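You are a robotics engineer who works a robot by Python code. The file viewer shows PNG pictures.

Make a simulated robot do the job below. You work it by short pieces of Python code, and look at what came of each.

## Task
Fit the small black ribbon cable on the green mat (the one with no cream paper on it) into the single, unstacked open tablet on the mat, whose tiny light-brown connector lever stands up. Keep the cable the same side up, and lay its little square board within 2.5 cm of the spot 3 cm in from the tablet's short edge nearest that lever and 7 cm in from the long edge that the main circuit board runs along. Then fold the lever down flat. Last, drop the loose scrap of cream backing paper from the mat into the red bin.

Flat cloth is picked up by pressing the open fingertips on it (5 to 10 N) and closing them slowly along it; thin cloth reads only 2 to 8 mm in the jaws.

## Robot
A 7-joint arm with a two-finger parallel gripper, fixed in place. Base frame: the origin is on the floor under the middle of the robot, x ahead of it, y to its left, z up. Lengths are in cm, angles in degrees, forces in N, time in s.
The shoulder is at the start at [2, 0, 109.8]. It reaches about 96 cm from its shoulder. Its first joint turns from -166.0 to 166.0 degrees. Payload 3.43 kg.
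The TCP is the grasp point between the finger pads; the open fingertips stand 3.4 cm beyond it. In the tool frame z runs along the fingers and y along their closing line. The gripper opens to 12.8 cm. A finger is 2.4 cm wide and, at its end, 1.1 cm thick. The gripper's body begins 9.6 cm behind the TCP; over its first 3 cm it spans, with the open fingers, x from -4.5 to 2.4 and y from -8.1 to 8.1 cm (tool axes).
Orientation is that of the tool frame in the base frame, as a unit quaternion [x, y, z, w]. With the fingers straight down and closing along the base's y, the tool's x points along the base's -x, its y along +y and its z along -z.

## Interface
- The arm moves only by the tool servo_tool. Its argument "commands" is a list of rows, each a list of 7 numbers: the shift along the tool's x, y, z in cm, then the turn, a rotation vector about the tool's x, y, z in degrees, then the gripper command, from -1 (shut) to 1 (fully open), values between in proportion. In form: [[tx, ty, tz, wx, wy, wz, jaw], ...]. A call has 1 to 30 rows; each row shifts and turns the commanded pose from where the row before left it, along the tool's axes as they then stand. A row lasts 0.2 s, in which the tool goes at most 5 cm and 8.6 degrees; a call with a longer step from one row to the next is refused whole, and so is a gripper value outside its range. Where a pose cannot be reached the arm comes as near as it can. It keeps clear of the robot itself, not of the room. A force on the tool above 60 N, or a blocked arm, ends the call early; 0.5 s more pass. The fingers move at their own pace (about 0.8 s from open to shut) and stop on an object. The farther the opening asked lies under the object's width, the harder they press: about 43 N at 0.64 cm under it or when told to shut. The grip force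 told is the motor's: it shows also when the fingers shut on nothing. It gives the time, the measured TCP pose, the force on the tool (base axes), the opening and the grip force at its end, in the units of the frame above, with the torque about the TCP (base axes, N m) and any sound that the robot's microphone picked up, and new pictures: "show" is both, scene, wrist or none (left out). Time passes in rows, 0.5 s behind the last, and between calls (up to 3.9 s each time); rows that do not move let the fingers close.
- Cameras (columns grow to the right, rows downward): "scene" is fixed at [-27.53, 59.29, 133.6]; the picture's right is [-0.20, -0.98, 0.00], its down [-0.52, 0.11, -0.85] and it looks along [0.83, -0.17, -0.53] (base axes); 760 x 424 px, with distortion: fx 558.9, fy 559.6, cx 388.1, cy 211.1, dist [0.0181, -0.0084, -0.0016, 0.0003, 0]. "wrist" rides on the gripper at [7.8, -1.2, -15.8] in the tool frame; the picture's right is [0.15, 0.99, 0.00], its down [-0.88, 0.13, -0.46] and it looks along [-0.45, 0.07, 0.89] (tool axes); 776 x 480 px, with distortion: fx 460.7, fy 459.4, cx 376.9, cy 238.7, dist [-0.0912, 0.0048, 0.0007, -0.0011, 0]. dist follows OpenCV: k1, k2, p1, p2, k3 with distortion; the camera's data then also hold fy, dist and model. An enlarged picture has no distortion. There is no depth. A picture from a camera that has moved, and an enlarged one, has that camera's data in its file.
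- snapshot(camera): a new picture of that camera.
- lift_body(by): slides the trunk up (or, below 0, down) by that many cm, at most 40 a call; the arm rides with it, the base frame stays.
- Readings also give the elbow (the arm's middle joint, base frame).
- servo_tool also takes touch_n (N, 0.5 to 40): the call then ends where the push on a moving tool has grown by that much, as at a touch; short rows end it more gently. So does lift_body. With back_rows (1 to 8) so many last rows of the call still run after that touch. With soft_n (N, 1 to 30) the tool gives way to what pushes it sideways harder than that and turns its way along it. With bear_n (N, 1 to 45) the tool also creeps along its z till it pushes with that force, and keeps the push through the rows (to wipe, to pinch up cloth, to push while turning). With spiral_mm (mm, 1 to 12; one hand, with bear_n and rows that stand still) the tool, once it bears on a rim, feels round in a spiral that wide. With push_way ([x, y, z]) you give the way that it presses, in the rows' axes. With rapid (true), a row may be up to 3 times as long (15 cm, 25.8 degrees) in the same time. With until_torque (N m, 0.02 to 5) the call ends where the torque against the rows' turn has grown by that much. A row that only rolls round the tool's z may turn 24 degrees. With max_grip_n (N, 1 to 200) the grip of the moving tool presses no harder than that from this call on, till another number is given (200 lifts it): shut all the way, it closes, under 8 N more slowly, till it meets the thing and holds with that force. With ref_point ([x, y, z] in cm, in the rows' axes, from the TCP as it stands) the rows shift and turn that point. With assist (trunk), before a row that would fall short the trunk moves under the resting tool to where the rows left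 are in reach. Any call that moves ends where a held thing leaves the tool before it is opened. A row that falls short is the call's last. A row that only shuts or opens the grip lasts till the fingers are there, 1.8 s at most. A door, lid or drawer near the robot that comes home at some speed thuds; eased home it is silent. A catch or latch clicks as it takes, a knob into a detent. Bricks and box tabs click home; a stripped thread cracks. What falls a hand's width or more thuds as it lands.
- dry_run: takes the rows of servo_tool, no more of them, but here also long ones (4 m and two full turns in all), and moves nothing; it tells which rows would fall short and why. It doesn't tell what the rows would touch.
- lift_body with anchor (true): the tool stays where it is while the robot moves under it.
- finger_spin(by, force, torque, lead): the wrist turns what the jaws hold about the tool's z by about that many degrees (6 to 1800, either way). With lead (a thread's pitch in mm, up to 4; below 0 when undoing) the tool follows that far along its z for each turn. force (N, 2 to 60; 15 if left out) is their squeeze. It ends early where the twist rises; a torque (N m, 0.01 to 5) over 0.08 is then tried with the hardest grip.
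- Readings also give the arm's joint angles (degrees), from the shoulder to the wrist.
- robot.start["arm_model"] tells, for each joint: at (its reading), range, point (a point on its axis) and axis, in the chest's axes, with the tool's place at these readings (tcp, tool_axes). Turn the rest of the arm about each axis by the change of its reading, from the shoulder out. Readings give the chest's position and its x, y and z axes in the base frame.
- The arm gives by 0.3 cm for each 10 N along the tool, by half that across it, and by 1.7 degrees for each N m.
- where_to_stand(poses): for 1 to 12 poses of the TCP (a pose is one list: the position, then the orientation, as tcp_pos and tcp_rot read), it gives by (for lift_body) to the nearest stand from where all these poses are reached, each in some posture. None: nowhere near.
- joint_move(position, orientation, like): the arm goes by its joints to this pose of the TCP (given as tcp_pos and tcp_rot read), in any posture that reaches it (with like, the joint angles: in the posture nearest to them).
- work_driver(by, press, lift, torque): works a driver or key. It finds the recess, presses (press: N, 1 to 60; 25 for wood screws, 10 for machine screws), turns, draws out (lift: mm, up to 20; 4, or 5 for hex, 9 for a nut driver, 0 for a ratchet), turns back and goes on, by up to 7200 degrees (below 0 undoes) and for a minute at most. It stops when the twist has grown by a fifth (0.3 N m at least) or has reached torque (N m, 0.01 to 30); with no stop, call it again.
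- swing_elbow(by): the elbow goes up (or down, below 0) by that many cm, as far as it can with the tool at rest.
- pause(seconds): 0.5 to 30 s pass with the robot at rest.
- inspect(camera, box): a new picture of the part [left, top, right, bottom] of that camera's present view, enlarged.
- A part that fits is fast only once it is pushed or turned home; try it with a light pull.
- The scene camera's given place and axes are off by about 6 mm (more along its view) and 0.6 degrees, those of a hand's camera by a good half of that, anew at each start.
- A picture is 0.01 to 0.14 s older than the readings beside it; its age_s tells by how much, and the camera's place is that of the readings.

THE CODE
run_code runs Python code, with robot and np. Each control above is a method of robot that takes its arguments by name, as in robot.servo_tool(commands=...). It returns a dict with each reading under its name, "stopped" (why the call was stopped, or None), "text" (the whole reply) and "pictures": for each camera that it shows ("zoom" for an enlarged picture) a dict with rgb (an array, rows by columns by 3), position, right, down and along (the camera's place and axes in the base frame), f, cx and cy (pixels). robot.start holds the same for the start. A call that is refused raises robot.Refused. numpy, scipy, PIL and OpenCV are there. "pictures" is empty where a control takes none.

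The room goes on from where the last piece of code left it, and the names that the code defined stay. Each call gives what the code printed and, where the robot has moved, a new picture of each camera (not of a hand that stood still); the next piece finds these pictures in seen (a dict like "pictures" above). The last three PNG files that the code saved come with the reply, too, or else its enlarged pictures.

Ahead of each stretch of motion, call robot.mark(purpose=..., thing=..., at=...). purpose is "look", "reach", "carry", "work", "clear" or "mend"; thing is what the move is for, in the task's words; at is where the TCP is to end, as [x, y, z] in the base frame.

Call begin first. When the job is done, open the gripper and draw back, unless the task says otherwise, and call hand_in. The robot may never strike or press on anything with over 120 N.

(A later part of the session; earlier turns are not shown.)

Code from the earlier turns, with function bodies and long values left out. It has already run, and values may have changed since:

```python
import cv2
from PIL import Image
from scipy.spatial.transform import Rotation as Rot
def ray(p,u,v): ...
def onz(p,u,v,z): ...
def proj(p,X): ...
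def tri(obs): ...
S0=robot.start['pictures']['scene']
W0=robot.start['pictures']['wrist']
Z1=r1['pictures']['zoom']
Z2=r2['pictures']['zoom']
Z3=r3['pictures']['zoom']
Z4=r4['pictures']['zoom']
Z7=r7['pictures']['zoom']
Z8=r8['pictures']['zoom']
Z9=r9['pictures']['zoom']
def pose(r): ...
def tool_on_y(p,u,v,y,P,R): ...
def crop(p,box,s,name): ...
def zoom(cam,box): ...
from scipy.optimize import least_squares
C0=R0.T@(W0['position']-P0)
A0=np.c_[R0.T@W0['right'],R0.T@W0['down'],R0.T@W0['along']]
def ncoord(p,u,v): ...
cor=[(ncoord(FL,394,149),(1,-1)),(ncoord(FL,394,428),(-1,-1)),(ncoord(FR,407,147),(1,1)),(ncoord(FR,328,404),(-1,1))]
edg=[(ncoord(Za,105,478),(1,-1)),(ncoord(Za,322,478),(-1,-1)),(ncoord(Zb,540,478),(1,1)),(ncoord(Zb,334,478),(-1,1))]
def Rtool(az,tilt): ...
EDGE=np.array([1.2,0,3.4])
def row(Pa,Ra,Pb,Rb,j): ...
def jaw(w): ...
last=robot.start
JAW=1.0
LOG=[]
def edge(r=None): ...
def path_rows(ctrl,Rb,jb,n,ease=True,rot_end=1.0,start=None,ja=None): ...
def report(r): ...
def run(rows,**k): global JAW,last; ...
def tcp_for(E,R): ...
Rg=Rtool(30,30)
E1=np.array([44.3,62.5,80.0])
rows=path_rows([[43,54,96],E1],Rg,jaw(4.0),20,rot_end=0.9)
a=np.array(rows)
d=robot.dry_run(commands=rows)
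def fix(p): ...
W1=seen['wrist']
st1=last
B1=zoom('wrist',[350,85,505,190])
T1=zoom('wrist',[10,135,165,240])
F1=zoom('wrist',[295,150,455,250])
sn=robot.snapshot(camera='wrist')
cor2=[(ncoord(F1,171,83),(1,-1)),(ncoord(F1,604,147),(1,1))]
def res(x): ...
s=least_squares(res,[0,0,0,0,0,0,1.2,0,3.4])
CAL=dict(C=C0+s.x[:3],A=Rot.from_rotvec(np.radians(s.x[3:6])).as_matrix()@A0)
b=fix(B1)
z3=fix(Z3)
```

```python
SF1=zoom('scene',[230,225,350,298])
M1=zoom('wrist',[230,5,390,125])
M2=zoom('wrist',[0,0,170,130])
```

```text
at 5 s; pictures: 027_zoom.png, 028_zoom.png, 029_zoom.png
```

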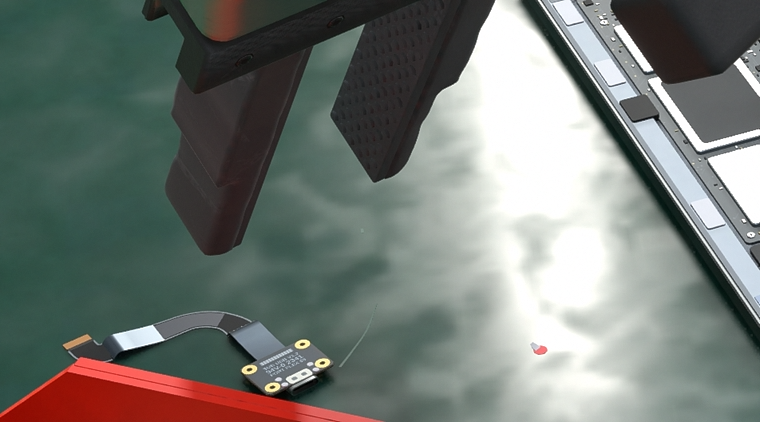

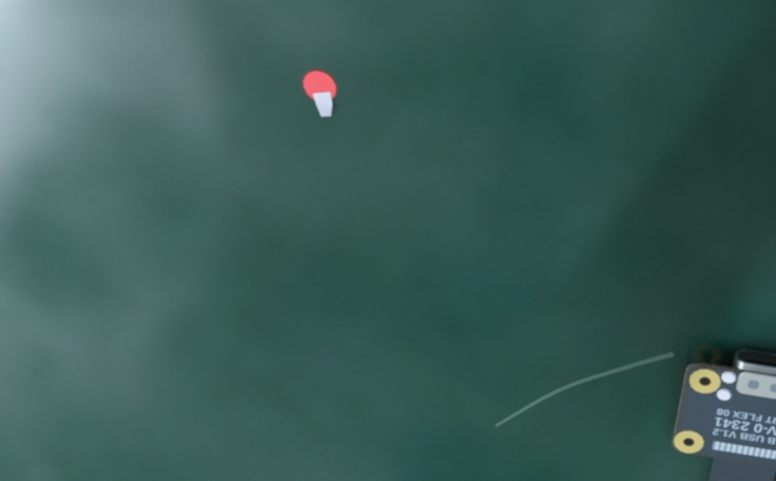

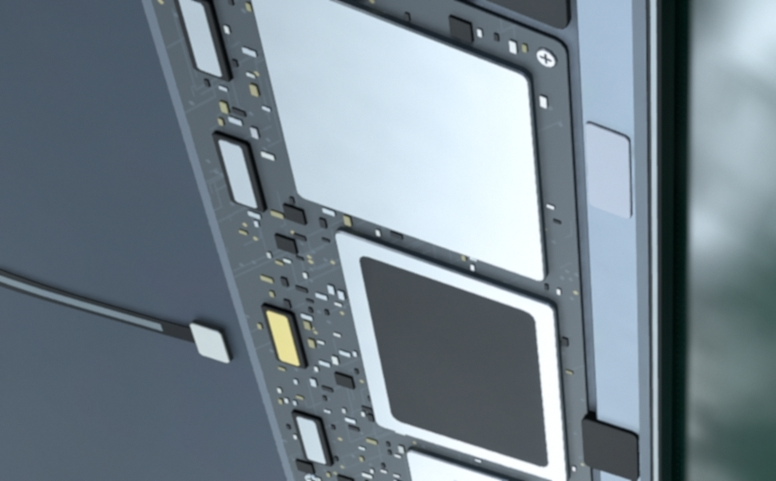

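```python
CN=np.array([7.8,-1.2,-15.8])
U,_,Vt=np.linalg.svd(A0);A0=U@Vt
def ortho(A):
    U,_,Vt=np.linalg.svd(A);return U@Vt
def camA(p): return ortho(np.c_[p['right'],p['down'],p['along']])
P1,R1=pose(st1)
print('mount rot diff',np.degrees(Rot.from_matrix((R1.T@camA(W1))@A0.T).as_rotvec()),R1.T@(W1['position']-P1))
AN=ortho(A0+R1.T@camA(W1))
def picpose(p):
    R=camA(p)@AN.T;return np.array(p['position'])-R@CN,R
VIEWS={'w0':picpose(W0),'w1':picpose(W1)}
OBS=[]
def ob(name,view,p,u,v,sig=2.0): OBS.append((name,view,ncoord(p,u,v)[:2],p['f']/sig))
for nm,a,b_ in [('hA',(206,142),(649,188)),('hB',(225,70),(701,238)),('hC',(363,92),(569,302)),('hD',(347,164),(508,255)),('tipA',(459,429),(83,163)),('tipB',(516,439),(17,190))]:
    ob(nm,'w1',B1,*a);ob(nm,'s',Z8,*b_,sig=4)
ob('hA','w0',Z3,751,135);ob('hB','w0',Z3,753,116)
ob('m_speck','w0',Z3,644,95);ob('m_speck','w1',M1,320,86);ob('m_speck','s',SF1,540,350)
ob('m_scr1','w1',M1,673,354);ob('m_scr1','s',Z2,575,222)
ob('m_scr2','w1',M1,496,426);ob('m_scr2','w0',Z3,694,158);ob('m_scr2','s',Z2,624,143,sig=4)
ob('washer','w0',Z9,430,129,3);ob('washer','w1',T1,471,178);ob('washer','s',Z7,214,354,4)
ob('screw','w0',Z9,375,356,3);ob('screw','w1',T1,471,340);ob('screw','s',Z7,118,179,4)
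ob('corner','w0',Z9,551,416,3);ob('corner','w1',T1,684,441);ob('corner','s',Z4,43,215,3)
ob('boss','w0',Z9,322,259,3);ob('boss','w1',T1,394,240);ob('boss','s',Z7,241,248,4)
ob('plug','w0',Z3,374,290);ob('plug','w1',M2,210,342);ob('plug','s',Z4,515,410,3)
ob('yellow','w0',Z3,403,272);ob('yellow','w1',M2,283,337);ob('yellow','s',Z1,311,210)
for nm,a,b_ in [('s1',(259,314),(314,90)),('s2',(151,286),(418,65)),('s3',(131,246),(453,102)),('s4',(249,277),(342,128)),('boss2',(79,132),(539,197))]:
    ob(nm,'w1',T1,*a);ob(nm,'s',Z7,*b_,sig=4)
FOBS=[(n[:2],sx,sy,12.8) for n,(sx,sy) in cor]+[(n[:2],sx,sy,4.0) for n,(sx,sy) in cor2]
SFOBS=[('w1',ncoord(SF1,374,182)[:2],1,-1,4.0),('w1',ncoord(SF1,331,115)[:2],-1,-1,4.0),('w1',ncoord(SF1,241,244)[:2],1,1,4.0)]
SAMEZ=[['m_speck','m_scr1','m_scr2'],['s1','s2','s3','s4']]
ZFIX={}
def BA(verbose=True):
    names=sorted({o[0] for o in OBS});vs=list(VIEWS)
    As=camA(S0);Cs=np.array(S0['position'])
    rv=lambda a:Rot.from_rotvec(np.radians(a)).as_matrix()
    def cams(x):
        C=CN+x[:3];A=rv(x[3:6])@AN
        out={'s':(Cs+x[9:12],rv(x[12:15])@As)};tp={}
        for i,v in enumerate(vs):
            P,R=VIEWS[v];P=P+x[15+6*i:18+6*i];R=rv(x[18+6*i:21+6*i])@R
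            tp[v]=(P,R);out[v]=(P+R@C,R@A)
        return C,A,out,tp
    n0=15+6*len(vs);x0=np.zeros(n0+3*len(names));x0[6:9]=[1.2,0.05,3.4]
    _,_,cm,_=cams(x0)
    for i,nm in enumerate(names):
        o=[q for q in OBS if q[0]==nm][0];c,A=cm[o[1]];d=A@np.r_[o[2],1];x0[n0+3*i:n0+3*i+3]=c+d*(75.3-c[2])/d[2]
    def f(x):
        C,A,cm,tp=cams(x);hw,off,zt=x[6:9];X={nm:x[n0+3*i:n0+3*i+3] for i,nm in enumerate(names)};out=[]
        def pr(c,A,Y):
            q=A.T@(np.array(Y)-c);return q[:2]/q[2]
        for nm,v,n,w in OBS: out+=list((pr(*cm[v],X[nm])-n)*w)
        for n,sx,sy,w in FOBS: out+=list((pr(C,A,[sx*hw,sy*(w/2+off),zt])-n)*900)
        for v,n,sx,sy,w in SFOBS: out+=list((pr(*cm['s'],tp[v][0]+tp[v][1]@np.array([sx*hw,sy*(w/2+off),zt]))-n)*1500)
        for n,(sx,sy) in edg:
            a=pr(C,A,[sx*hw,sy*(6.4+off),zt]);b=pr(C,A,[sx*hw,sy*(6.4+off),-3]);t=(b-a)/np.linalg.norm(b-a);e=n[:2]-a
            out.append((t[0]*e[1]-t[1]*e[0])*300)
        for g in SAMEZ:
            zs=np.array([X[k][2] for k in g]);out+=list((zs-zs.mean())/0.015)
        for k,(z,sg) in ZFIX.items(): out.append((X[k][2]-z)/sg)
        out+=list((AN.T@x[:3])/[0.3,0.3,0.6])+list(x[3:6]/0.35)+[(hw-1.2)/0.1,off/0.15,(zt-3.4)/0.05]+list((As.T@x[9:12])/[0.5,0.5,1.0])+list(x[12:15]/0.6)
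        for i in range(len(vs)): out+=list(x[15+6*i:18+6*i]/0.05)+list(x[18+6*i:21+6*i]/0.1)
        return np.array(out)
    so=least_squares(f,x0);x=so.x;C,A,cm,tp=cams(x)
    sd=np.sqrt(np.diag(np.linalg.pinv(so.jac.T@so.jac)))
    X={nm:x[n0+3*i:n0+3*i+3] for i,nm in enumerate(names)}
    if verbose:
        print('cost',so.cost,'mount',x[:9],'scene',x[9:15]);print('views',x[15:n0].reshape(-1,6))
        for i,nm in enumerate(names): print(nm,X[nm],sd[n0+3*i:n0+3*i+3])
        r=so.fun[:2*len(OBS)].reshape(-1,2)
        print('big',[(o[0],o[1],q.round(1)) for o,q in zip(OBS,r) if np.abs(q).max()>1.8])
    return X,C,A,cm,tp
X,MC,MA,CM,TP=BA()
def cal(p,v):
    c,A=CM[v];q=dict(p);q.update(position=c,right=A[:,0],down=A[:,1],along=A[:,2]);return q
def fix(p):
    P,R=picpose(p);A=R@MA;q=dict(p);q.update(position=P+R@MC,right=A[:,0],down=A[:,1],along=A[:,2]);return q
bc=(X['hA']+X['hB']+X['hC']+X['hD'])/4;vv=(X['hC']+X['hD']-X['hA']-X['hB'])/2;uu=(X['hA']+X['hD']-X['hB']-X['hC'])/2
print(bc,vv,uu,np.degrees(np.arctan2(vv[1],vv[0]))-90,np.degrees(np.arctan2(uu[1],uu[0])))
print('edge now',TP['w1'][0]+TP['w1'][1]@EDGE)
```

```text
mount rot diff [-0.384 -0.005 -0.181] [  7.889  -1.373 -15.766]
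cost 11.124695741479519 mount [ 0.183  0.241 -0.845  0.041  0.153 -0.079  1.171  0.091  3.413] scene [-0.136  0.138 -0.504 -0.429  0.259  0.555]
views [[-0.013 -0.006 -0.004 -0.02   0.041  0.027]
 [ 0.015  0.005  0.008  0.007  0.003  0.011]]
boss [63.262 50.646 75.156] [0.115 0.089 0.112]
boss2 [63.744 46.443 75.171] [0.722 0.178 0.426]
corner [65.624 55.767 75.408] [0.125 0.094 0.116]
hA [44.652 62.88  75.043] [0.097 0.075 0.12 ]
hB [43.661 62.367 75.089] [0.093 0.073 0.12 ]
hC [42.852 63.74  75.112] [0.094 0.077 0.122]
hD [43.809 64.352 75.046] [0.098 0.079 0.123]
m_scr1 [43.824 61.919 74.75 ] [0.091 0.071 0.111]
m_scr2 [46.414 60.803 74.745] [0.098 0.072 0.112]
m_speck [43.525 56.384 74.747] [0.085 0.064 0.112]
plug [56.225 46.391 75.129] [0.134 0.088 0.126]
s1 [67.004 49.163 75.271] [0.54  0.119 0.3  ]
s2 [67.413 47.631 75.271] [0.545 0.133 0.3  ]
s3 [66.342 47.29  75.271] [0.532 0.136 0.3  ]
s4 [65.913 48.915 75.271] [0.527 0.12  0.3  ]
screw [64.872 52.148 75.448] [0.119 0.091 0.114]
tipA [46.471 68.803 74.833] [0.113 0.097 0.126]
tipB [46.032 69.463 74.913] [0.111 0.099 0.125]
washer [60.472 51.352 75.294] [0.11  0.084 0.108]
yellow [54.878 47.473 75.397] [0.131 0.084 0.125]
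big [('m_scr2', 's', array([ 0.6, -2.6]))]
[43.743 63.335 75.073] [-0.827  1.423  0.013] [ 0.974  0.563 -0.056] 30.155504231030903 30.01836758797229
edge now [44.287 62.253 79.782]
at 5 s; pictures: none, as the robot has not moved
```

```python
def compose(P,R,rows):
    for r in rows:
        P=P+R@np.array(r[:3]);R=R@Rot.from_rotvec(np.radians(r[3:6])).as_matrix()
    return P,R
Pc,Rc=compose(*picpose(W0),rows);Pw,Rw=picpose(W1)
print('cmd vs pic',Pc-Pw,np.degrees(Rot.from_matrix(Rc@Rw.T).as_rotvec()))
def now():
    return picpose(robot.snapshot(camera='wrist')['pictures']['wrist'])
def show():
    P,R=now();print('pic edge',P+R@EDGE,'az %.2f tilt %.2f roll %.2f'%(np.degrees(np.arctan2(-R[0,1],R[1,1])),np.degrees(np.arccos(-R[2,2])),np.degrees(np.arcsin(R[2,1]))));return P,R
Rg=Rtool(30.1,30);Eg=bc-0.15*np.array([np.cos(np.radians(30)),np.sin(np.radians(30)),0])
st=now()
rows=path_rows([[Eg[0],Eg[1],77.5],[Eg[0],Eg[1],75.15]],Rg,jaw(3.3),9,start=st,rot_end=0.8)
rows+=path_rows([[Eg[0],Eg[1],74.45]],Rg,jaw(3.3),14,ease=False,start=compose(*st,rows),ja=jaw(3.3))
robot.mark(purpose='reach',thing='small black ribbon cable',at=tcp_for([Eg[0],Eg[1],74.78],Rg))
run(rows,touch_n=2.5);show()
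B2=zoom('wrist',[300,130,470,250])
```

```text
cmd vs pic [ 0.146 -0.022 -0.089] [-0.079 -0.142 -0.08 ]
t 9.2 edge [43.618 63.373 74.994] az 29.9 tilt 29.9 roll -0.05 F [0.8, 0.1, 0.5] T [0.03, 0.0, -0.04] w 3.42 g 0.0 stop stopped in row 19: the force on the tool changed by as much as was asked; the commanded pose now lies on the row's line, as far along as the tool got
    joint angles: [-61.8, 68.7, 0.3, 60.2, -33.2, 29.2, 58.0] | elbow: [18.55, 30.59, 119.54] | joints allow a turn about the tool's z of: [160.0, -240.0] | chest position: [0.05, -0.06, 109.75] | stopped in row 19: the force on the tool changed by as much as was asked; the commanded pose now lies on the row's line, as far along as the tool got
pic edge [43.691 63.406 74.96 ] az 29.93 tilt 29.91 roll 0.12
at 9 s; pictures: scene, wrist, 033_zoom.png
```

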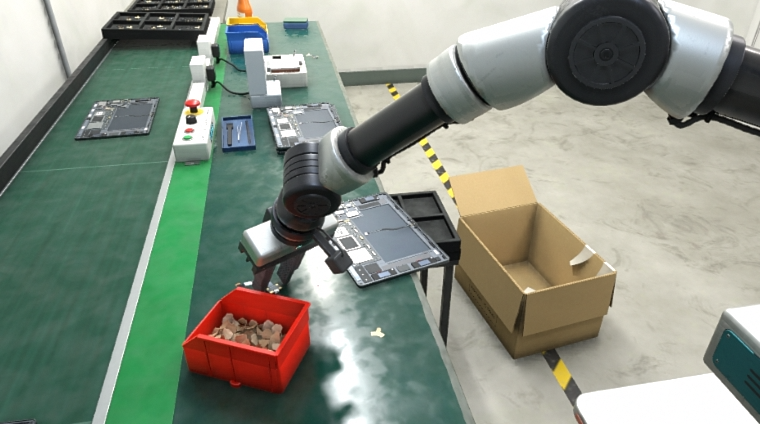

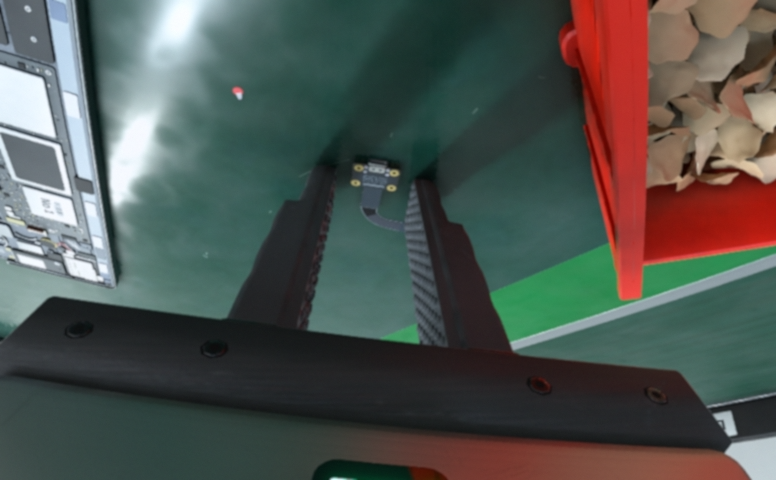

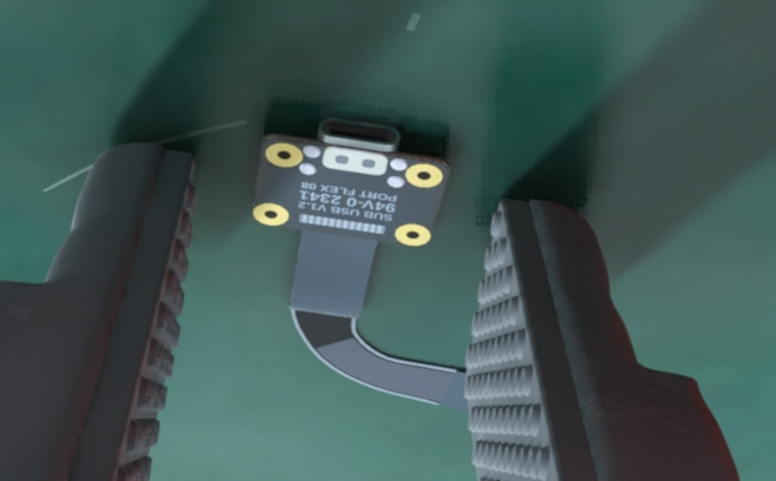

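```python
W2=seen['wrist'];VIEWS['w2']=picpose(B2)
for nm,a in [('hA',(271,214)),('hB',(284,155)),('hC',(424,175)),('hD',(413,235)),('m_scr1',(246,122)),('m_scr2',(45,190))]: ob(nm,'w2',B2,*a)
FOBS+=[(ncoord(B2,194,153)[:2],1,-1,3.42),(ncoord(B2,502,199)[:2],1,1,3.42)]
T2=zoom('wrist',[0,200,140,295]);M3=zoom('wrist',[180,55,310,135]);SF2=zoom('scene',[215,245,335,315])
```

```text
at 9 s; pictures: 035_zoom.png, 036_zoom.png, 037_zoom.png
```

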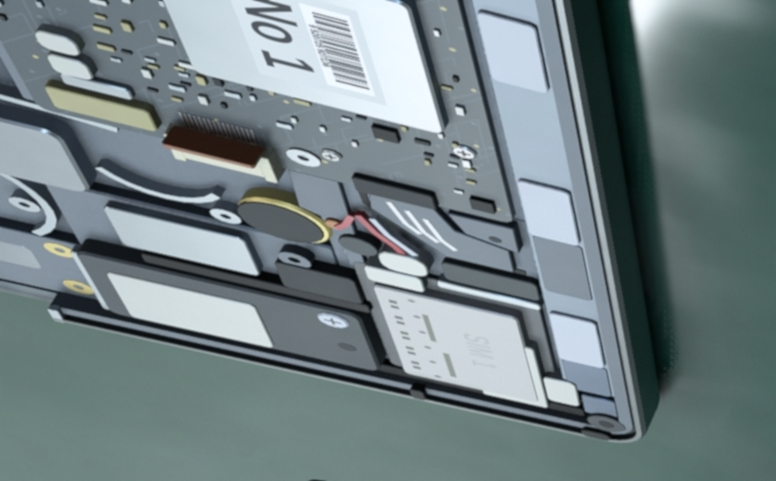

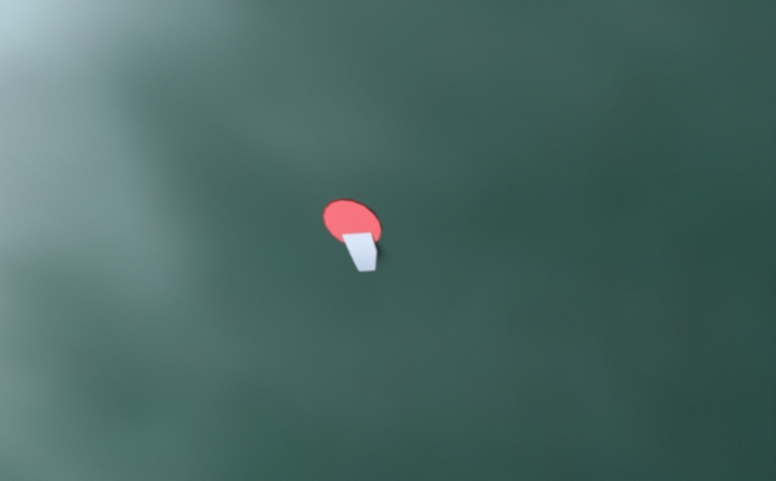

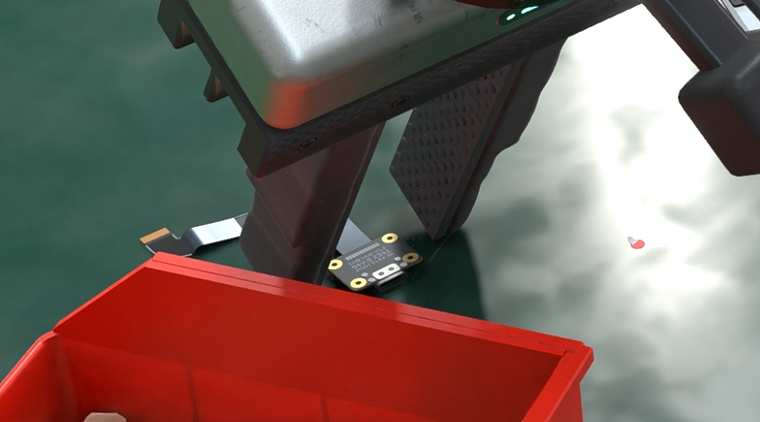

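```python
for nm,a in [('washer',(303,157)),('screw',(333,320)),('corner',(603,423)),('boss',(225,216)),('s1',(77,288)),('s4',(59,249))]: ob(nm,'w2',T2,*a)
ob('m_speck','w2',M3,352,223,3)
SFOBS+=[('w2',ncoord(SF2,433,239)[:2],1,-1,3.42),('w2',ncoord(SF2,389,171)[:2],-1,-1,3.42)]
X,MC,MA,CM,TP=BA()
bc=(X['hA']+X['hB']+X['hC']+X['hD'])/4
e=TP['w2'][0]+TP['w2'][1]@EDGE
print(bc,e,Rot.from_euler('z',-30,degrees=True).apply(bc-e))
```

```text
cost 15.661146669960774 mount [ 0.186  0.215 -0.823 -0.031  0.116 -0.104  1.171  0.085  3.411] scene [ 0.019  0.096 -0.605 -0.352  0.235  0.581]
views [[-0.015 -0.001 -0.     0.002  0.053  0.027]
 [ 0.035  0.062  0.048  0.055  0.006  0.001]
 [-0.019 -0.061 -0.043 -0.03  -0.013  0.009]]
boss [63.289 50.744 75.179] [0.102 0.072 0.093]
boss2 [63.797 46.537 75.171] [0.699 0.163 0.411]
corner [65.63  55.845 75.452] [0.112 0.074 0.096]
hA [44.655 62.942 75.115] [0.084 0.059 0.098]
hB [43.663 62.428 75.169] [0.081 0.058 0.099]
hC [42.859 63.797 75.185] [0.08  0.062 0.1  ]
hD [43.813 64.407 75.124] [0.084 0.064 0.1  ]
m_scr1 [43.83  61.984 74.828] [0.076 0.054 0.09 ]
m_scr2 [46.417 60.86  74.823] [0.085 0.054 0.091]
m_speck [43.526 56.455 74.824] [0.072 0.048 0.091]
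plug [56.251 46.485 75.147] [0.127 0.073 0.115]
s1 [67.163 49.243 75.227] [0.23  0.085 0.131]
s2 [67.554 47.713 75.225] [0.222 0.09  0.132]
s3 [66.48  47.371 75.225] [0.216 0.089 0.132]
s4 [66.036 49.003 75.224] [0.223 0.084 0.131]
screw [64.903 52.247 75.464] [0.106 0.073 0.095]
tipA [46.466 68.851 74.918] [0.102 0.08  0.11 ]
tipB [46.027 69.508 74.999] [0.099 0.082 0.108]
washer [60.499 51.448 75.313] [0.097 0.067 0.09 ]
yellow [54.902 47.565 75.417] [0.124 0.07  0.115]
big [('m_scr2', 's', array([ 0.8, -2.7]))]
[43.747 63.394 75.148] [43.673 63.343 74.917] [0.09  0.007 0.231]
at 9 s; pictures: none, as the robot has not moved
```

```python
run([[0,0,0,0,0,0,-1],[0,0,0,0,0,0,-1]],max_grip_n=12);show()
B3=zoom('wrist',[300,130,470,250])
```

```text
t 10.8 edge [43.598 63.345 74.993] az 29.8 tilt 29.8 roll -0.15 F [0.4, 0.4, 0.0] T [0.01, 0.01, -0.02] w 2.03 g 11.8 stop None
    mean force: [-0.07, 0.05, 0.13] | joint angles: [-61.8, 68.7, 0.3, 60.2, -33.2, 29.3, 58.0] | elbow: [18.55, 30.59, 119.54] | joints allow a turn about the tool's z of: [160.0, -240.0] | chest position: [0.05, -0.06, 109.76]
pic edge [43.674 63.383 74.957] az 29.89 tilt 29.86 roll 0.08
at 11 s; pictures: scene, wrist, 040_zoom.png
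```

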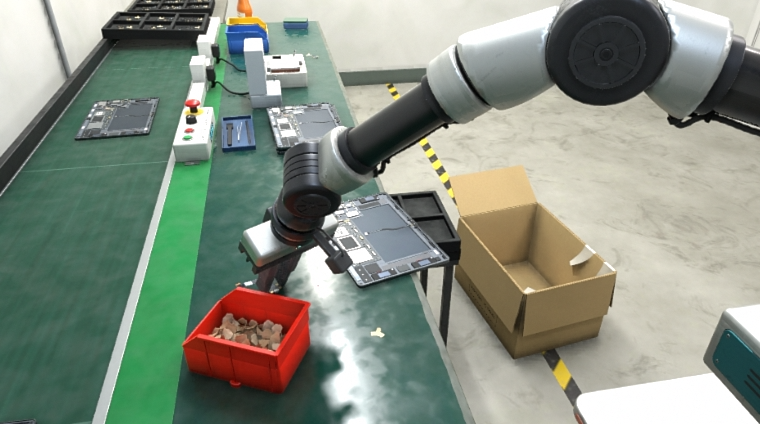

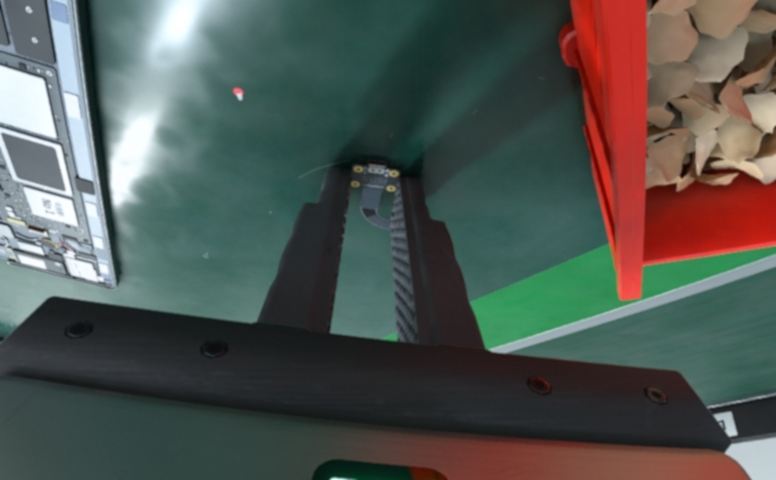

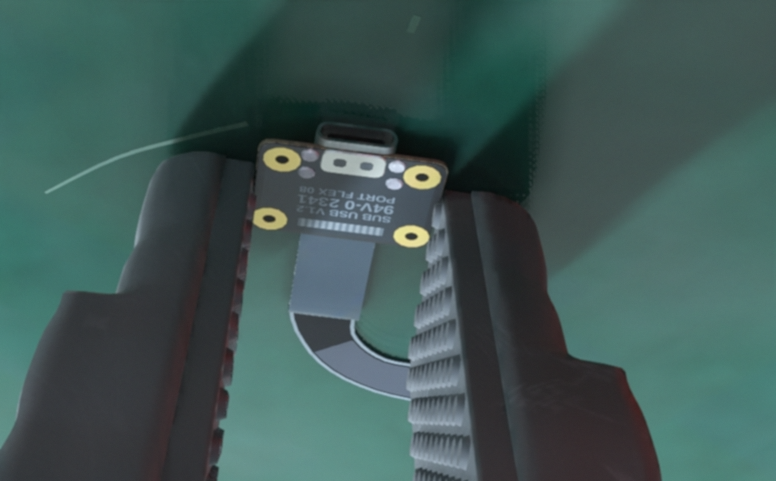

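```python
z1=cal(Z1,'s');z4=cal(Z4,'s');z3=cal(Z3,'w0');z9=cal(Z9,'w0');t2=cal(T2,'w2')
cNL=tri([(z1,308,379),(z3,543,47)]);print(cNL)
cFR=onz(z4,671,71,X['corner'][2]);cFL=X['corner'];print(cFL,cFR,onz(z1,308,379,X['corner'][2]),onz(z3,543,47,X['corner'][2]))
d=cFL-cNL[0];e=cFR-cFL;print(np.degrees(np.arctan2(d[1],d[0])),np.degrees(np.arctan2(e[1],e[0]))+90,np.linalg.norm(d),np.linalg.norm(e))
TH=np.degrees(np.arctan2(d[1],d[0]));tx=np.array([np.cos(np.radians(TH)),np.sin(np.radians(TH)),0]);ty=np.array([-tx[1],tx[0],0])
for n,p,uv in [('long',z9,(640,120)),('long',t2,(610,200)),('short',z9,(450,448)),('short',t2,(300,372)),('short',z4,(200,171))]:
    q=onz(p,*uv,75.55)-cFL;print(n,q@tx,q@ty)
O=cFL+0.4*tx+0.4*ty;O[2]=0
def ab(a,b,z=75.4): return O-a*tx-b*ty+np.array([0,0,z])
def toab(Q): q=np.array(Q)-O;return np.array([-q@tx,-q@ty,Q[2]])
def rect(p,z,a0=-1,a1=9,b0=-1,b1=13,s=60):
    A,B=np.meshgrid(np.arange(a0,a1,1/s),np.arange(b0,b1,1/s),indexing='ij')
    Q=O-A[...,None]*tx-B[...,None]*ty+np.array([0,0,z])
    uv=proj(p,Q.reshape(-1,3)).T.reshape(*A.shape,2).astype('float32')
    return cv2.remap(np.asarray(p['rgb']).astype('uint8'),uv[...,0],uv[...,1],cv2.INTER_CUBIC)
b1=cal(B1,'w1')
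outl=[((205,48),75.19),((390,75),75.19),((365,180),75.11),((310,172),75.1),((286,264),75.3),((300,315),75.3),((378,330),75.28),((478,362),75.1),((492,358),74.93),((530,392),74.93),((516,439),74.95),((459,429),74.95),((465,403),75.1),((358,372),75.28),((270,340),75.3),((218,257),75.3),((233,160),75.1),((187,153),75.11)]
e3=np.array([43.674,63.35,74.93])
CAB=np.array([Rot.from_euler('z',-29.9,degrees=True).apply(onz(b1,*uv,z)-e3) for uv,z in outl])
im=rect(z4,75.4).copy()
def px(Q): q=toab(Q);return (int((q[1]+1)*60),int((q[0]+1)*60))
Et=ab(2.9,7.7);AZ=70
cv2.polylines(im,[np.array([px(Et+Rot.from_euler('z',AZ,degrees=True).apply(c)) for c in CAB])],True,(255,0,0),2)
for sg in(1,-1):
    cv2.polylines(im,[np.array([px(Et+Rot.from_euler('z',AZ,degrees=True).apply([u,sg*v,0])) for u,v in[(0,1),(0,2.5),(2.1,2.5),(2.1,1)]])],True,(0,255,0),1)
cv2.circle(im,px(ab(3,7)),150,(255,255,0),1);cv2.circle(im,px(ab(3,7)),4,(255,0,255),-1)
Image.fromarray(im).save('a.png');print(Et,ab(3,7))
```

```text
(array([42.   , 49.682, 75.418]), [0.047, 0.047])
[65.63  55.845 75.452] [69.501 40.458 75.452] [42.012 49.716 75.452] [41.97  49.609 75.452]
14.615841351124605 14.121524533016341 24.42089797625481 15.866094439613258
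long -6.0107959264616255 0.4223308655602631
long -7.414287022395245 0.685393627935925
short 0.44537122426486814 -1.728084498996284
short 0.3268766425383363 -3.9904574563327397
short 0.20539627053482998 -3.8576079060955064
[65.053 48.15  75.4  ] [64.78  48.802 75.4  ]
at 11 s; pictures: a.png
```

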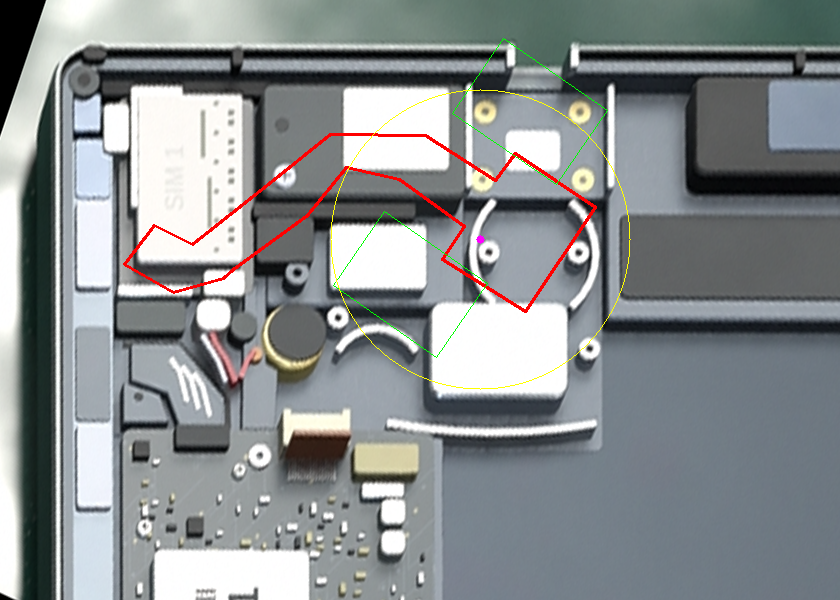

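```python
Rp=Rtool(72,30);Et=ab(2.8,7.8,75.5)
st=now();E0=st[0]+st[1]@EDGE
rows=path_rows([E0+[0,0,8],Et+[-2,1.5,8],Et+[0,0,2.2]],Rp,-1,18,start=st)
a=np.array(rows);print(np.linalg.norm(a[:,:3],axis=1).max(),np.linalg.norm(a[:,3:6],axis=1).max())
d=robot.dry_run(commands=rows);print(d['text'])
if 'every row' in d['text']:
    robot.mark(purpose='carry',thing='small black ribbon cable',at=tcp_for(Et,Rp))
    run(rows);show()
    B4=zoom('wrist',[290,85,490,245]);SF4=zoom('scene',[300,175,400,235])
```

```text
2.555468591994492 3.4949467170664823
every row is in reach
t 14.8 edge [65.204 48.113 77.917] az 72.0 tilt 30.2 roll -0.28 F [0.0, -0.7, 0.2] T [0.03, 0.03, 0.01] w 2.03 g 12.0 stop None
    joint angles: [-17.0, 81.4, 45.5, 40.2, -30.5, 44.2, -35.7] | elbow: [35.57, 13.19, 112.32] | joints allow a turn about the tool's z of: [230.0, -140.0] | chest position: [0.05, -0.06, 109.76]
pic edge [65.19  48.099 77.811] az 71.88 tilt 30.09 roll -0.27
at 15 s; pictures: scene, wrist, 046_zoom.png, 047_zoom.png
```

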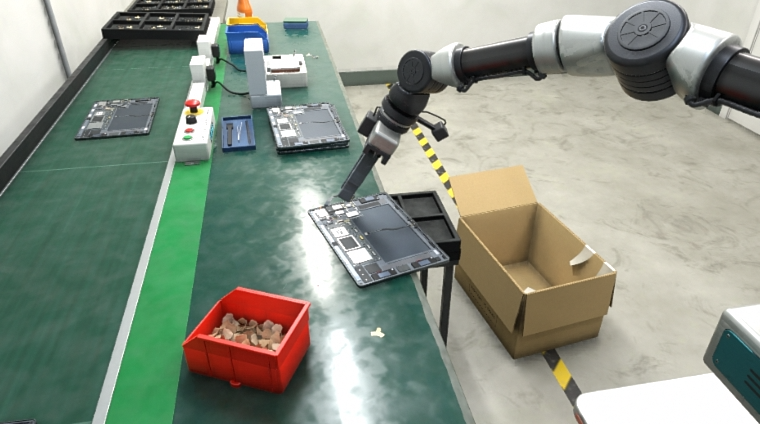

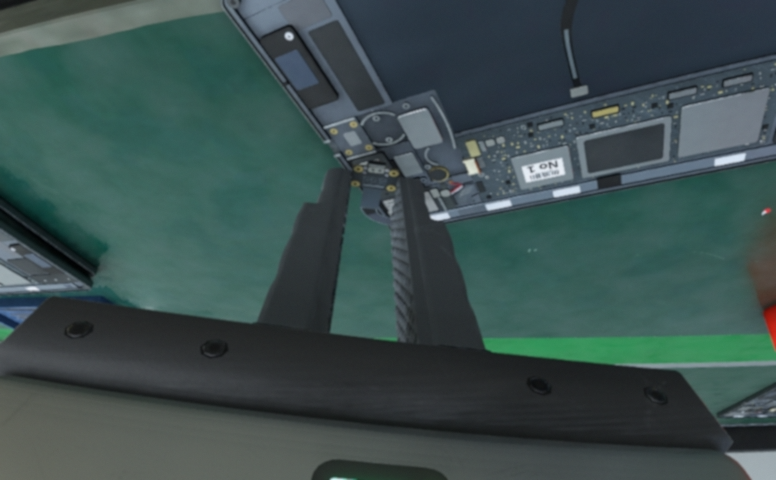

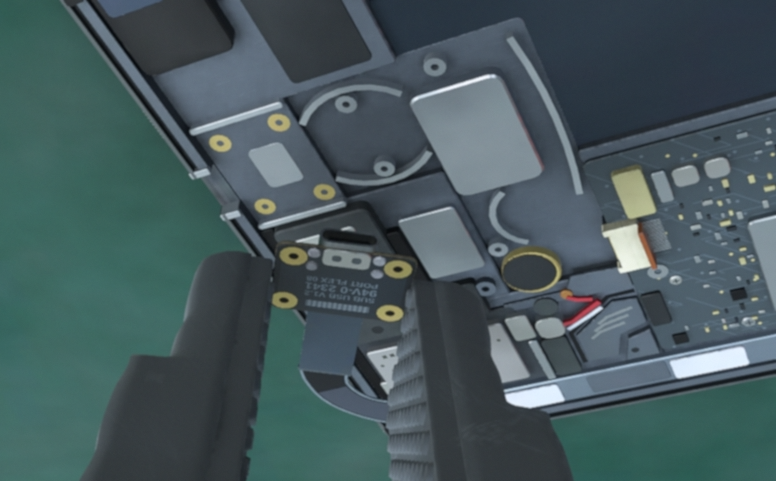

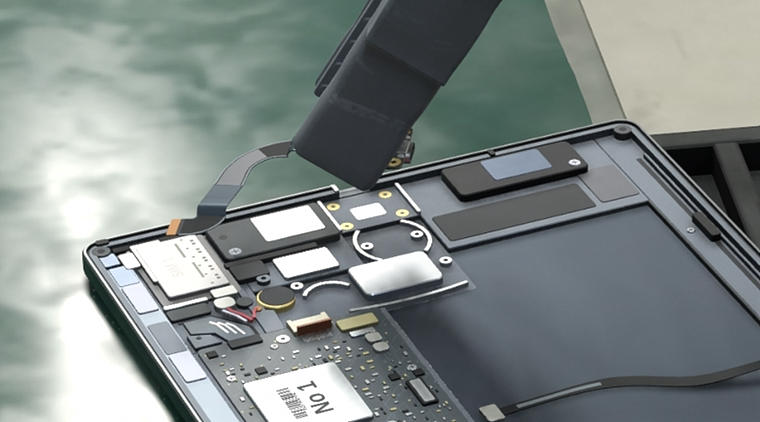

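```python
VIEWS['w3']=picpose(B4)
for nm,a in [('washer',(658,271)),('boss',(497,249)),('boss2',(435,67)),('s1',(265,206)),('s2',(220,143)),('s3',(279,122)),('s4',(324,191))]: ob(nm,'w3',B4,*a)
L3=zoom('wrist',[440,140,505,190]);M4=zoom('wrist',[550,70,680,150])
crop(SF4,(140,120,440,260),3,'a.png')
M4img=Image.fromarray(M4['rgb']);M4img.save('b.png')
Image.fromarray(L3['rgb']).save('c.png')
```

```text
at 15 s; pictures: a.png, b.png, c.png
```

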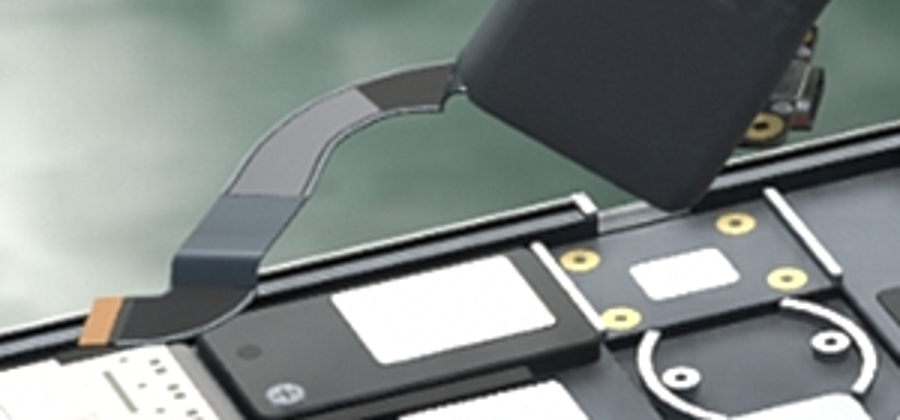

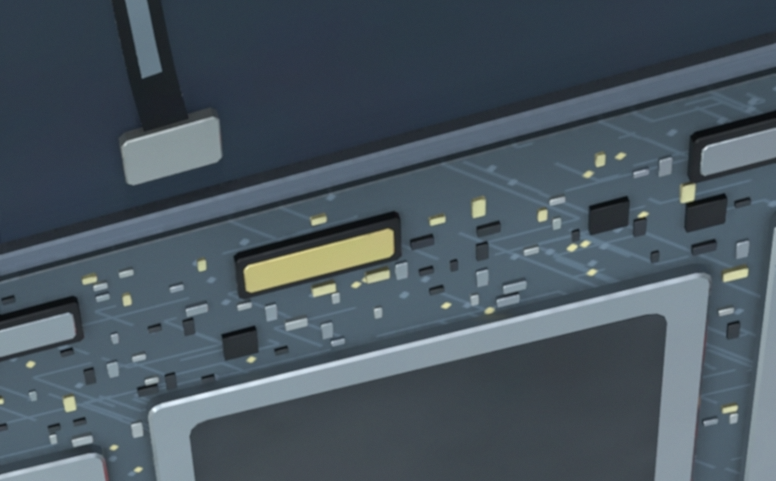

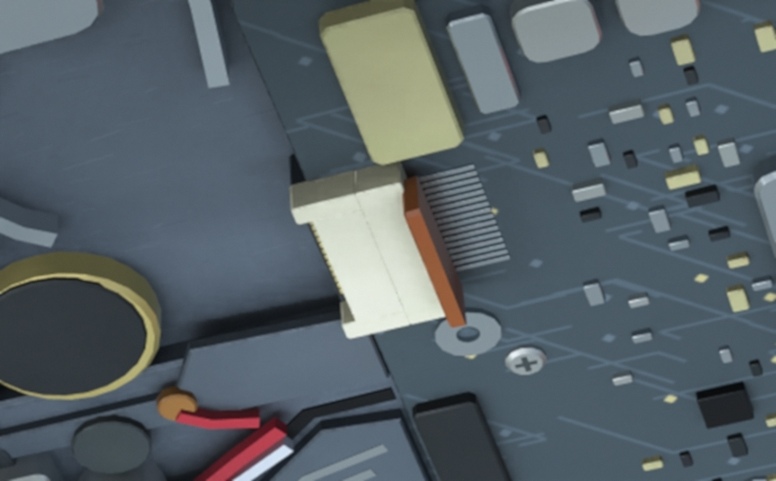

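```python
ob('plug','w3',M4,172,151,3);ob('yellow','w3',M4,319,261,3)
for nm,a,b_,c in [('levR',(420,210),(310,316),(357,140.5)),('levL',(465,323),(242.6,332.3),(415.4,134.6)),('hsR',(291,209),(296.6,299.6),(342.6,171)),('hsL',(348,338),(220,318.3),(409.6,165.3)),('pinR',(473,166),(311.8,346.6),(355.8,116.6)),('pinL',(508,259),(258.8,360),(403,112.6))]:
    ob(nm,'w3',L3,*a,3);ob(nm,'s',Z7,*b_,3);ob(nm,'w0',Z9,*c,2)
SAMEZ+=[['levR','levL'],['hsR','hsL'],['pinR','pinL']]
X,MC,MA,CM,TP=BA()
O=X['corner']+0.4*tx+0.4*ty;O[2]=0
for k in ['levR','levL','hsR','hsL','pinR','pinL','washer','screw','s1','s3','boss']: print(k,toab(X[k]))
l3=cal(L3,'w3')
print('lever housing side',toab(onz(l3,406,212,X['levR'][2])),'housing back',toab(onz(l3,403,186,X['hsR'][2])))
print('motor',toab(tri([(cal(B4,'w3'),531,272),(cal(Z7,'s'),200,269),(cal(Z9,'w0'),370,237)])[0]))
print('gold',toab(tri([(l3,391,88),(cal(Z7,'s'),362,318),(cal(Z9,'w0'),310,135)])[0]))
print('can',toab(tri([(cal(B4,'w3'),476,136),(cal(Z7,'s'),439,223)])[0]))
e=TP['w3'][0]+TP['w3'][1]@EDGE;print('edge',toab(e))
tipxy=e+Rot.from_euler('z',71.9,degrees=True).apply(CAB[10])
for z in (77.8,77.5,77.2,76.9): print(z,toab(onz(cal(SF4,'s'),166.5,235,z)),toab(tipxy))
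```

```text
cost 18.74727221828831 mount [ 0.163  0.211 -0.859 -0.037  0.199 -0.116  1.171  0.088  3.398] scene [ 0.21   0.179 -0.586 -0.425  0.319  0.561]
views [[-0.021  0.012 -0.01   0.002  0.072  0.05 ]
 [ 0.021  0.064  0.042  0.06   0.027 -0.005]
 [-0.036 -0.063 -0.043 -0.02   0.003 -0.009]
 [ 0.037 -0.016  0.015  0.007 -0.033  0.011]]
boss [63.167 50.743 75.214] [0.056 0.062 0.072]
boss2 [63.713 46.548 75.205] [0.058 0.066 0.077]
corner [65.505 55.832 75.481] [0.082 0.063 0.079]
hA [44.575 62.908 75.179] [0.071 0.054 0.085]
hB [43.586 62.395 75.235] [0.068 0.053 0.086]
hC [42.799 63.769 75.234] [0.072 0.059 0.092]
hD [43.75  64.377 75.172] [0.076 0.061 0.092]
hsL [61.035 51.273 75.49 ] [0.049 0.064 0.07 ]
hsR [61.314 50.201 75.49 ] [0.049 0.063 0.071]
levL [60.405 51.034 75.642] [0.049 0.063 0.07 ]
levR [60.643 50.105 75.644] [0.049 0.062 0.07 ]
m_scr1 [43.755 61.953 74.893] [0.063 0.05  0.076]
m_scr2 [46.329 60.83  74.889] [0.068 0.049 0.076]
m_speck [43.453 56.44  74.89 ] [0.059 0.045 0.076]
pinL [60.163 50.87  75.341] [0.049 0.062 0.07 ]
pinR [60.354 50.122 75.341] [0.049 0.062 0.07 ]
plug [56.14  46.499 75.21 ] [0.054 0.06  0.071]
s1 [67.07  49.239 75.236] [0.061 0.067 0.076]
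s2 [67.47  47.711 75.233] [0.062 0.069 0.076]
s3 [66.386 47.371 75.235] [0.06  0.068 0.076]
s4 [65.962 48.997 75.231] [0.059 0.066 0.075]
screw [64.784 52.243 75.493] [0.078 0.063 0.078]
tipA [46.393 68.81  74.962] [0.092 0.076 0.103]
tipB [45.956 69.466 75.043] [0.09  0.077 0.101]
washer [60.378 51.445 75.354] [0.054 0.058 0.069]
yellow [54.871 47.565 75.427] [0.054 0.058 0.07 ]
big [('m_scr2', 's', array([ 0.9, -2.8]))]
levR [ 6.55   4.714 75.644]
levL [ 6.545  3.755 75.642]
hsR [ 5.876  4.791 75.49 ]
hsL [ 5.876  3.683 75.49 ]
pinR [ 6.825  4.625 75.341]
pinL [ 6.821  3.853 75.341]
washer [ 6.468  3.351 75.354]
screw [ 2.003  3.691 75.493]
s1 [ 0.549  7.174 75.236]
s3 [ 1.683  8.809 75.235]
boss [ 3.946  4.734 75.214]
lever housing side [ 6.477  4.722 75.644] housing back [ 6.477  4.759 75.49 ]
motor [ 4.332  4.007 75.279]
gold [ 6.605  5.433 75.447]
can [ 4.561  7.407 75.251]
edge [ 2.622  7.827 77.825]
77.8 [ 3.973  1.133 77.8  ] [ 3.35   1.229 77.845]
77.5 [ 3.509  1.283 77.5  ] [ 3.35   1.229 77.845]
77.2 [ 3.046  1.433 77.2  ] [ 3.35   1.229 77.845]
76.9 [ 2.582  1.584 76.9  ] [ 3.35   1.229 77.845]
at 15 s; pictures: none, as the robot has not moved
```

```python
st=now();Et=ab(2.8,7.8,75.3)
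rows=path_rows([[Et[0],Et[1],75.65]],Rp,-1,6,start=st)
rows+=path_rows([[Et[0],Et[1],75.0]],Rp,-1,11,ease=False,start=compose(*st,rows))
robot.mark(purpose='carry',thing='small black ribbon cable',at=tcp_for(Et,Rp))
run(rows,touch_n=2.0);P,R=show();print(toab(P+R@EDGE))
B5=zoom('wrist',[290,110,490,250]);SF5=zoom('scene',[300,180,390,235])
```

```text
t 18.1 edge [65.053 48.1   75.508] az 72.5 tilt 30.2 roll -0.17 F [0.5, 0.4, 0.2] T [0.01, 0.0, -0.02] w 2.03 g 11.6 stop stopped in row 14: the force on the tool changed by as much as was asked; the commanded pose now lies on the row's line, as far along as the tool got
    joint angles: [-17.5, 84.0, 45.4, 38.8, -30.4, 43.1, -37.4] | elbow: [35.69, 13.19, 110.77] | joints allow a turn about the tool's z of: [230.0, -140.0] | chest position: [0.05, -0.06, 109.75] | stopped in row 14: the force on the tool changed by as much as was asked; the commanded pose now lies on the row's line, as far along as the tool got
pic edge [65.087 48.045 75.53 ] az 72.26 tilt 30.05 roll -0.27
[ 2.77   7.829 75.53 ]
at 18 s; pictures: scene, wrist, 054_zoom.png, 055_zoom.png
```

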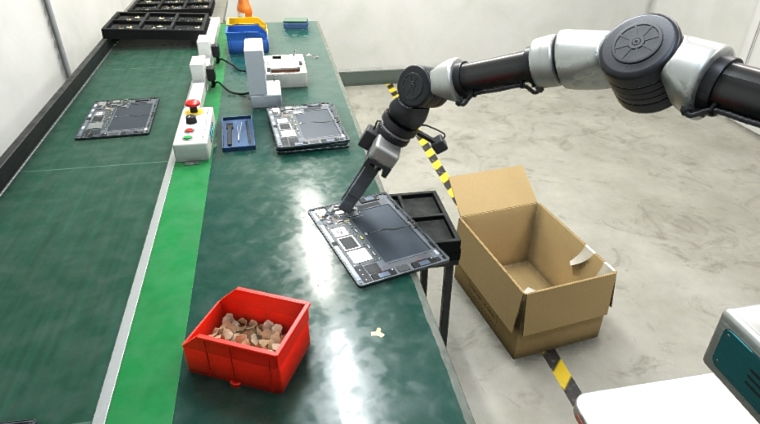

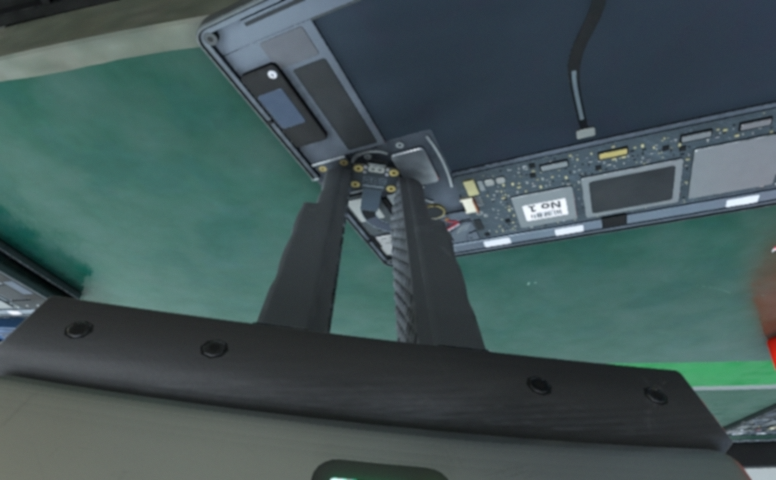

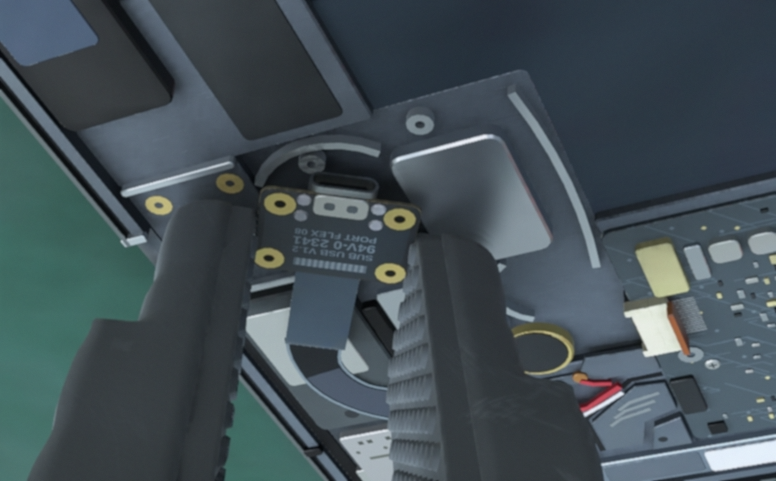

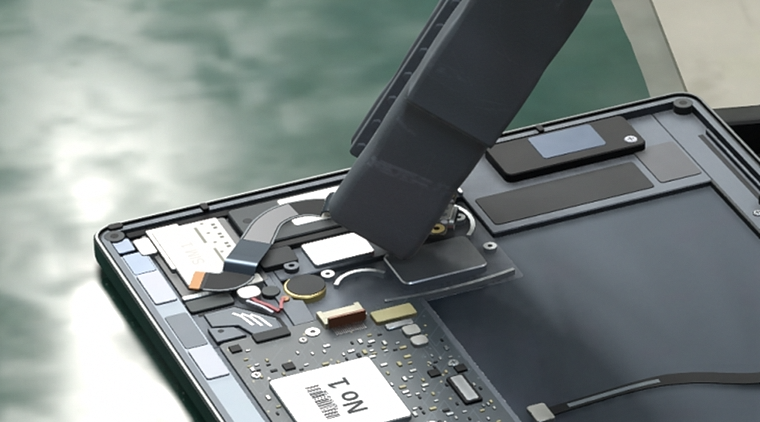

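```python
st=now();E0=st[0]+st[1]@EDGE
j=jaw(2.9)
rows=[[0,0,0,0,0,0,j],[0,0,0,0,0,0,j]]+path_rows([E0+[0,0,2.2]],st[1],j,4,start=st,ja=j)
robot.mark(purpose='clear',thing='small black ribbon cable',at=tcp_for(E0+[0,0,2.2],st[1]))
run(rows);show()
B6=zoom('wrist',[290,85,490,245]);SF6=zoom('scene',[300,180,390,235])
```

```text
t 20.0 edge [65.127 48.155 77.617] az 72.5 tilt 30.2 roll -0.26 F [-0.4, -1.0, -1.5] T [-0.04, 0.03, 0.01] w 2.92 g 0.0 stop None
    joint angles: [-17.0, 81.6, 45.2, 40.5, -30.1, 43.9, -36.4] | elbow: [35.6, 12.92, 112.52] | joints allow a turn about the tool's z of: [230.0, -140.0] | chest position: [0.05, -0.06, 109.75]
pic edge [65.051 48.025 77.545] az 72.28 tilt 30.03 roll -0.22
at 20 s; pictures: scene, wrist, 060_zoom.png, 061_zoom.png
```

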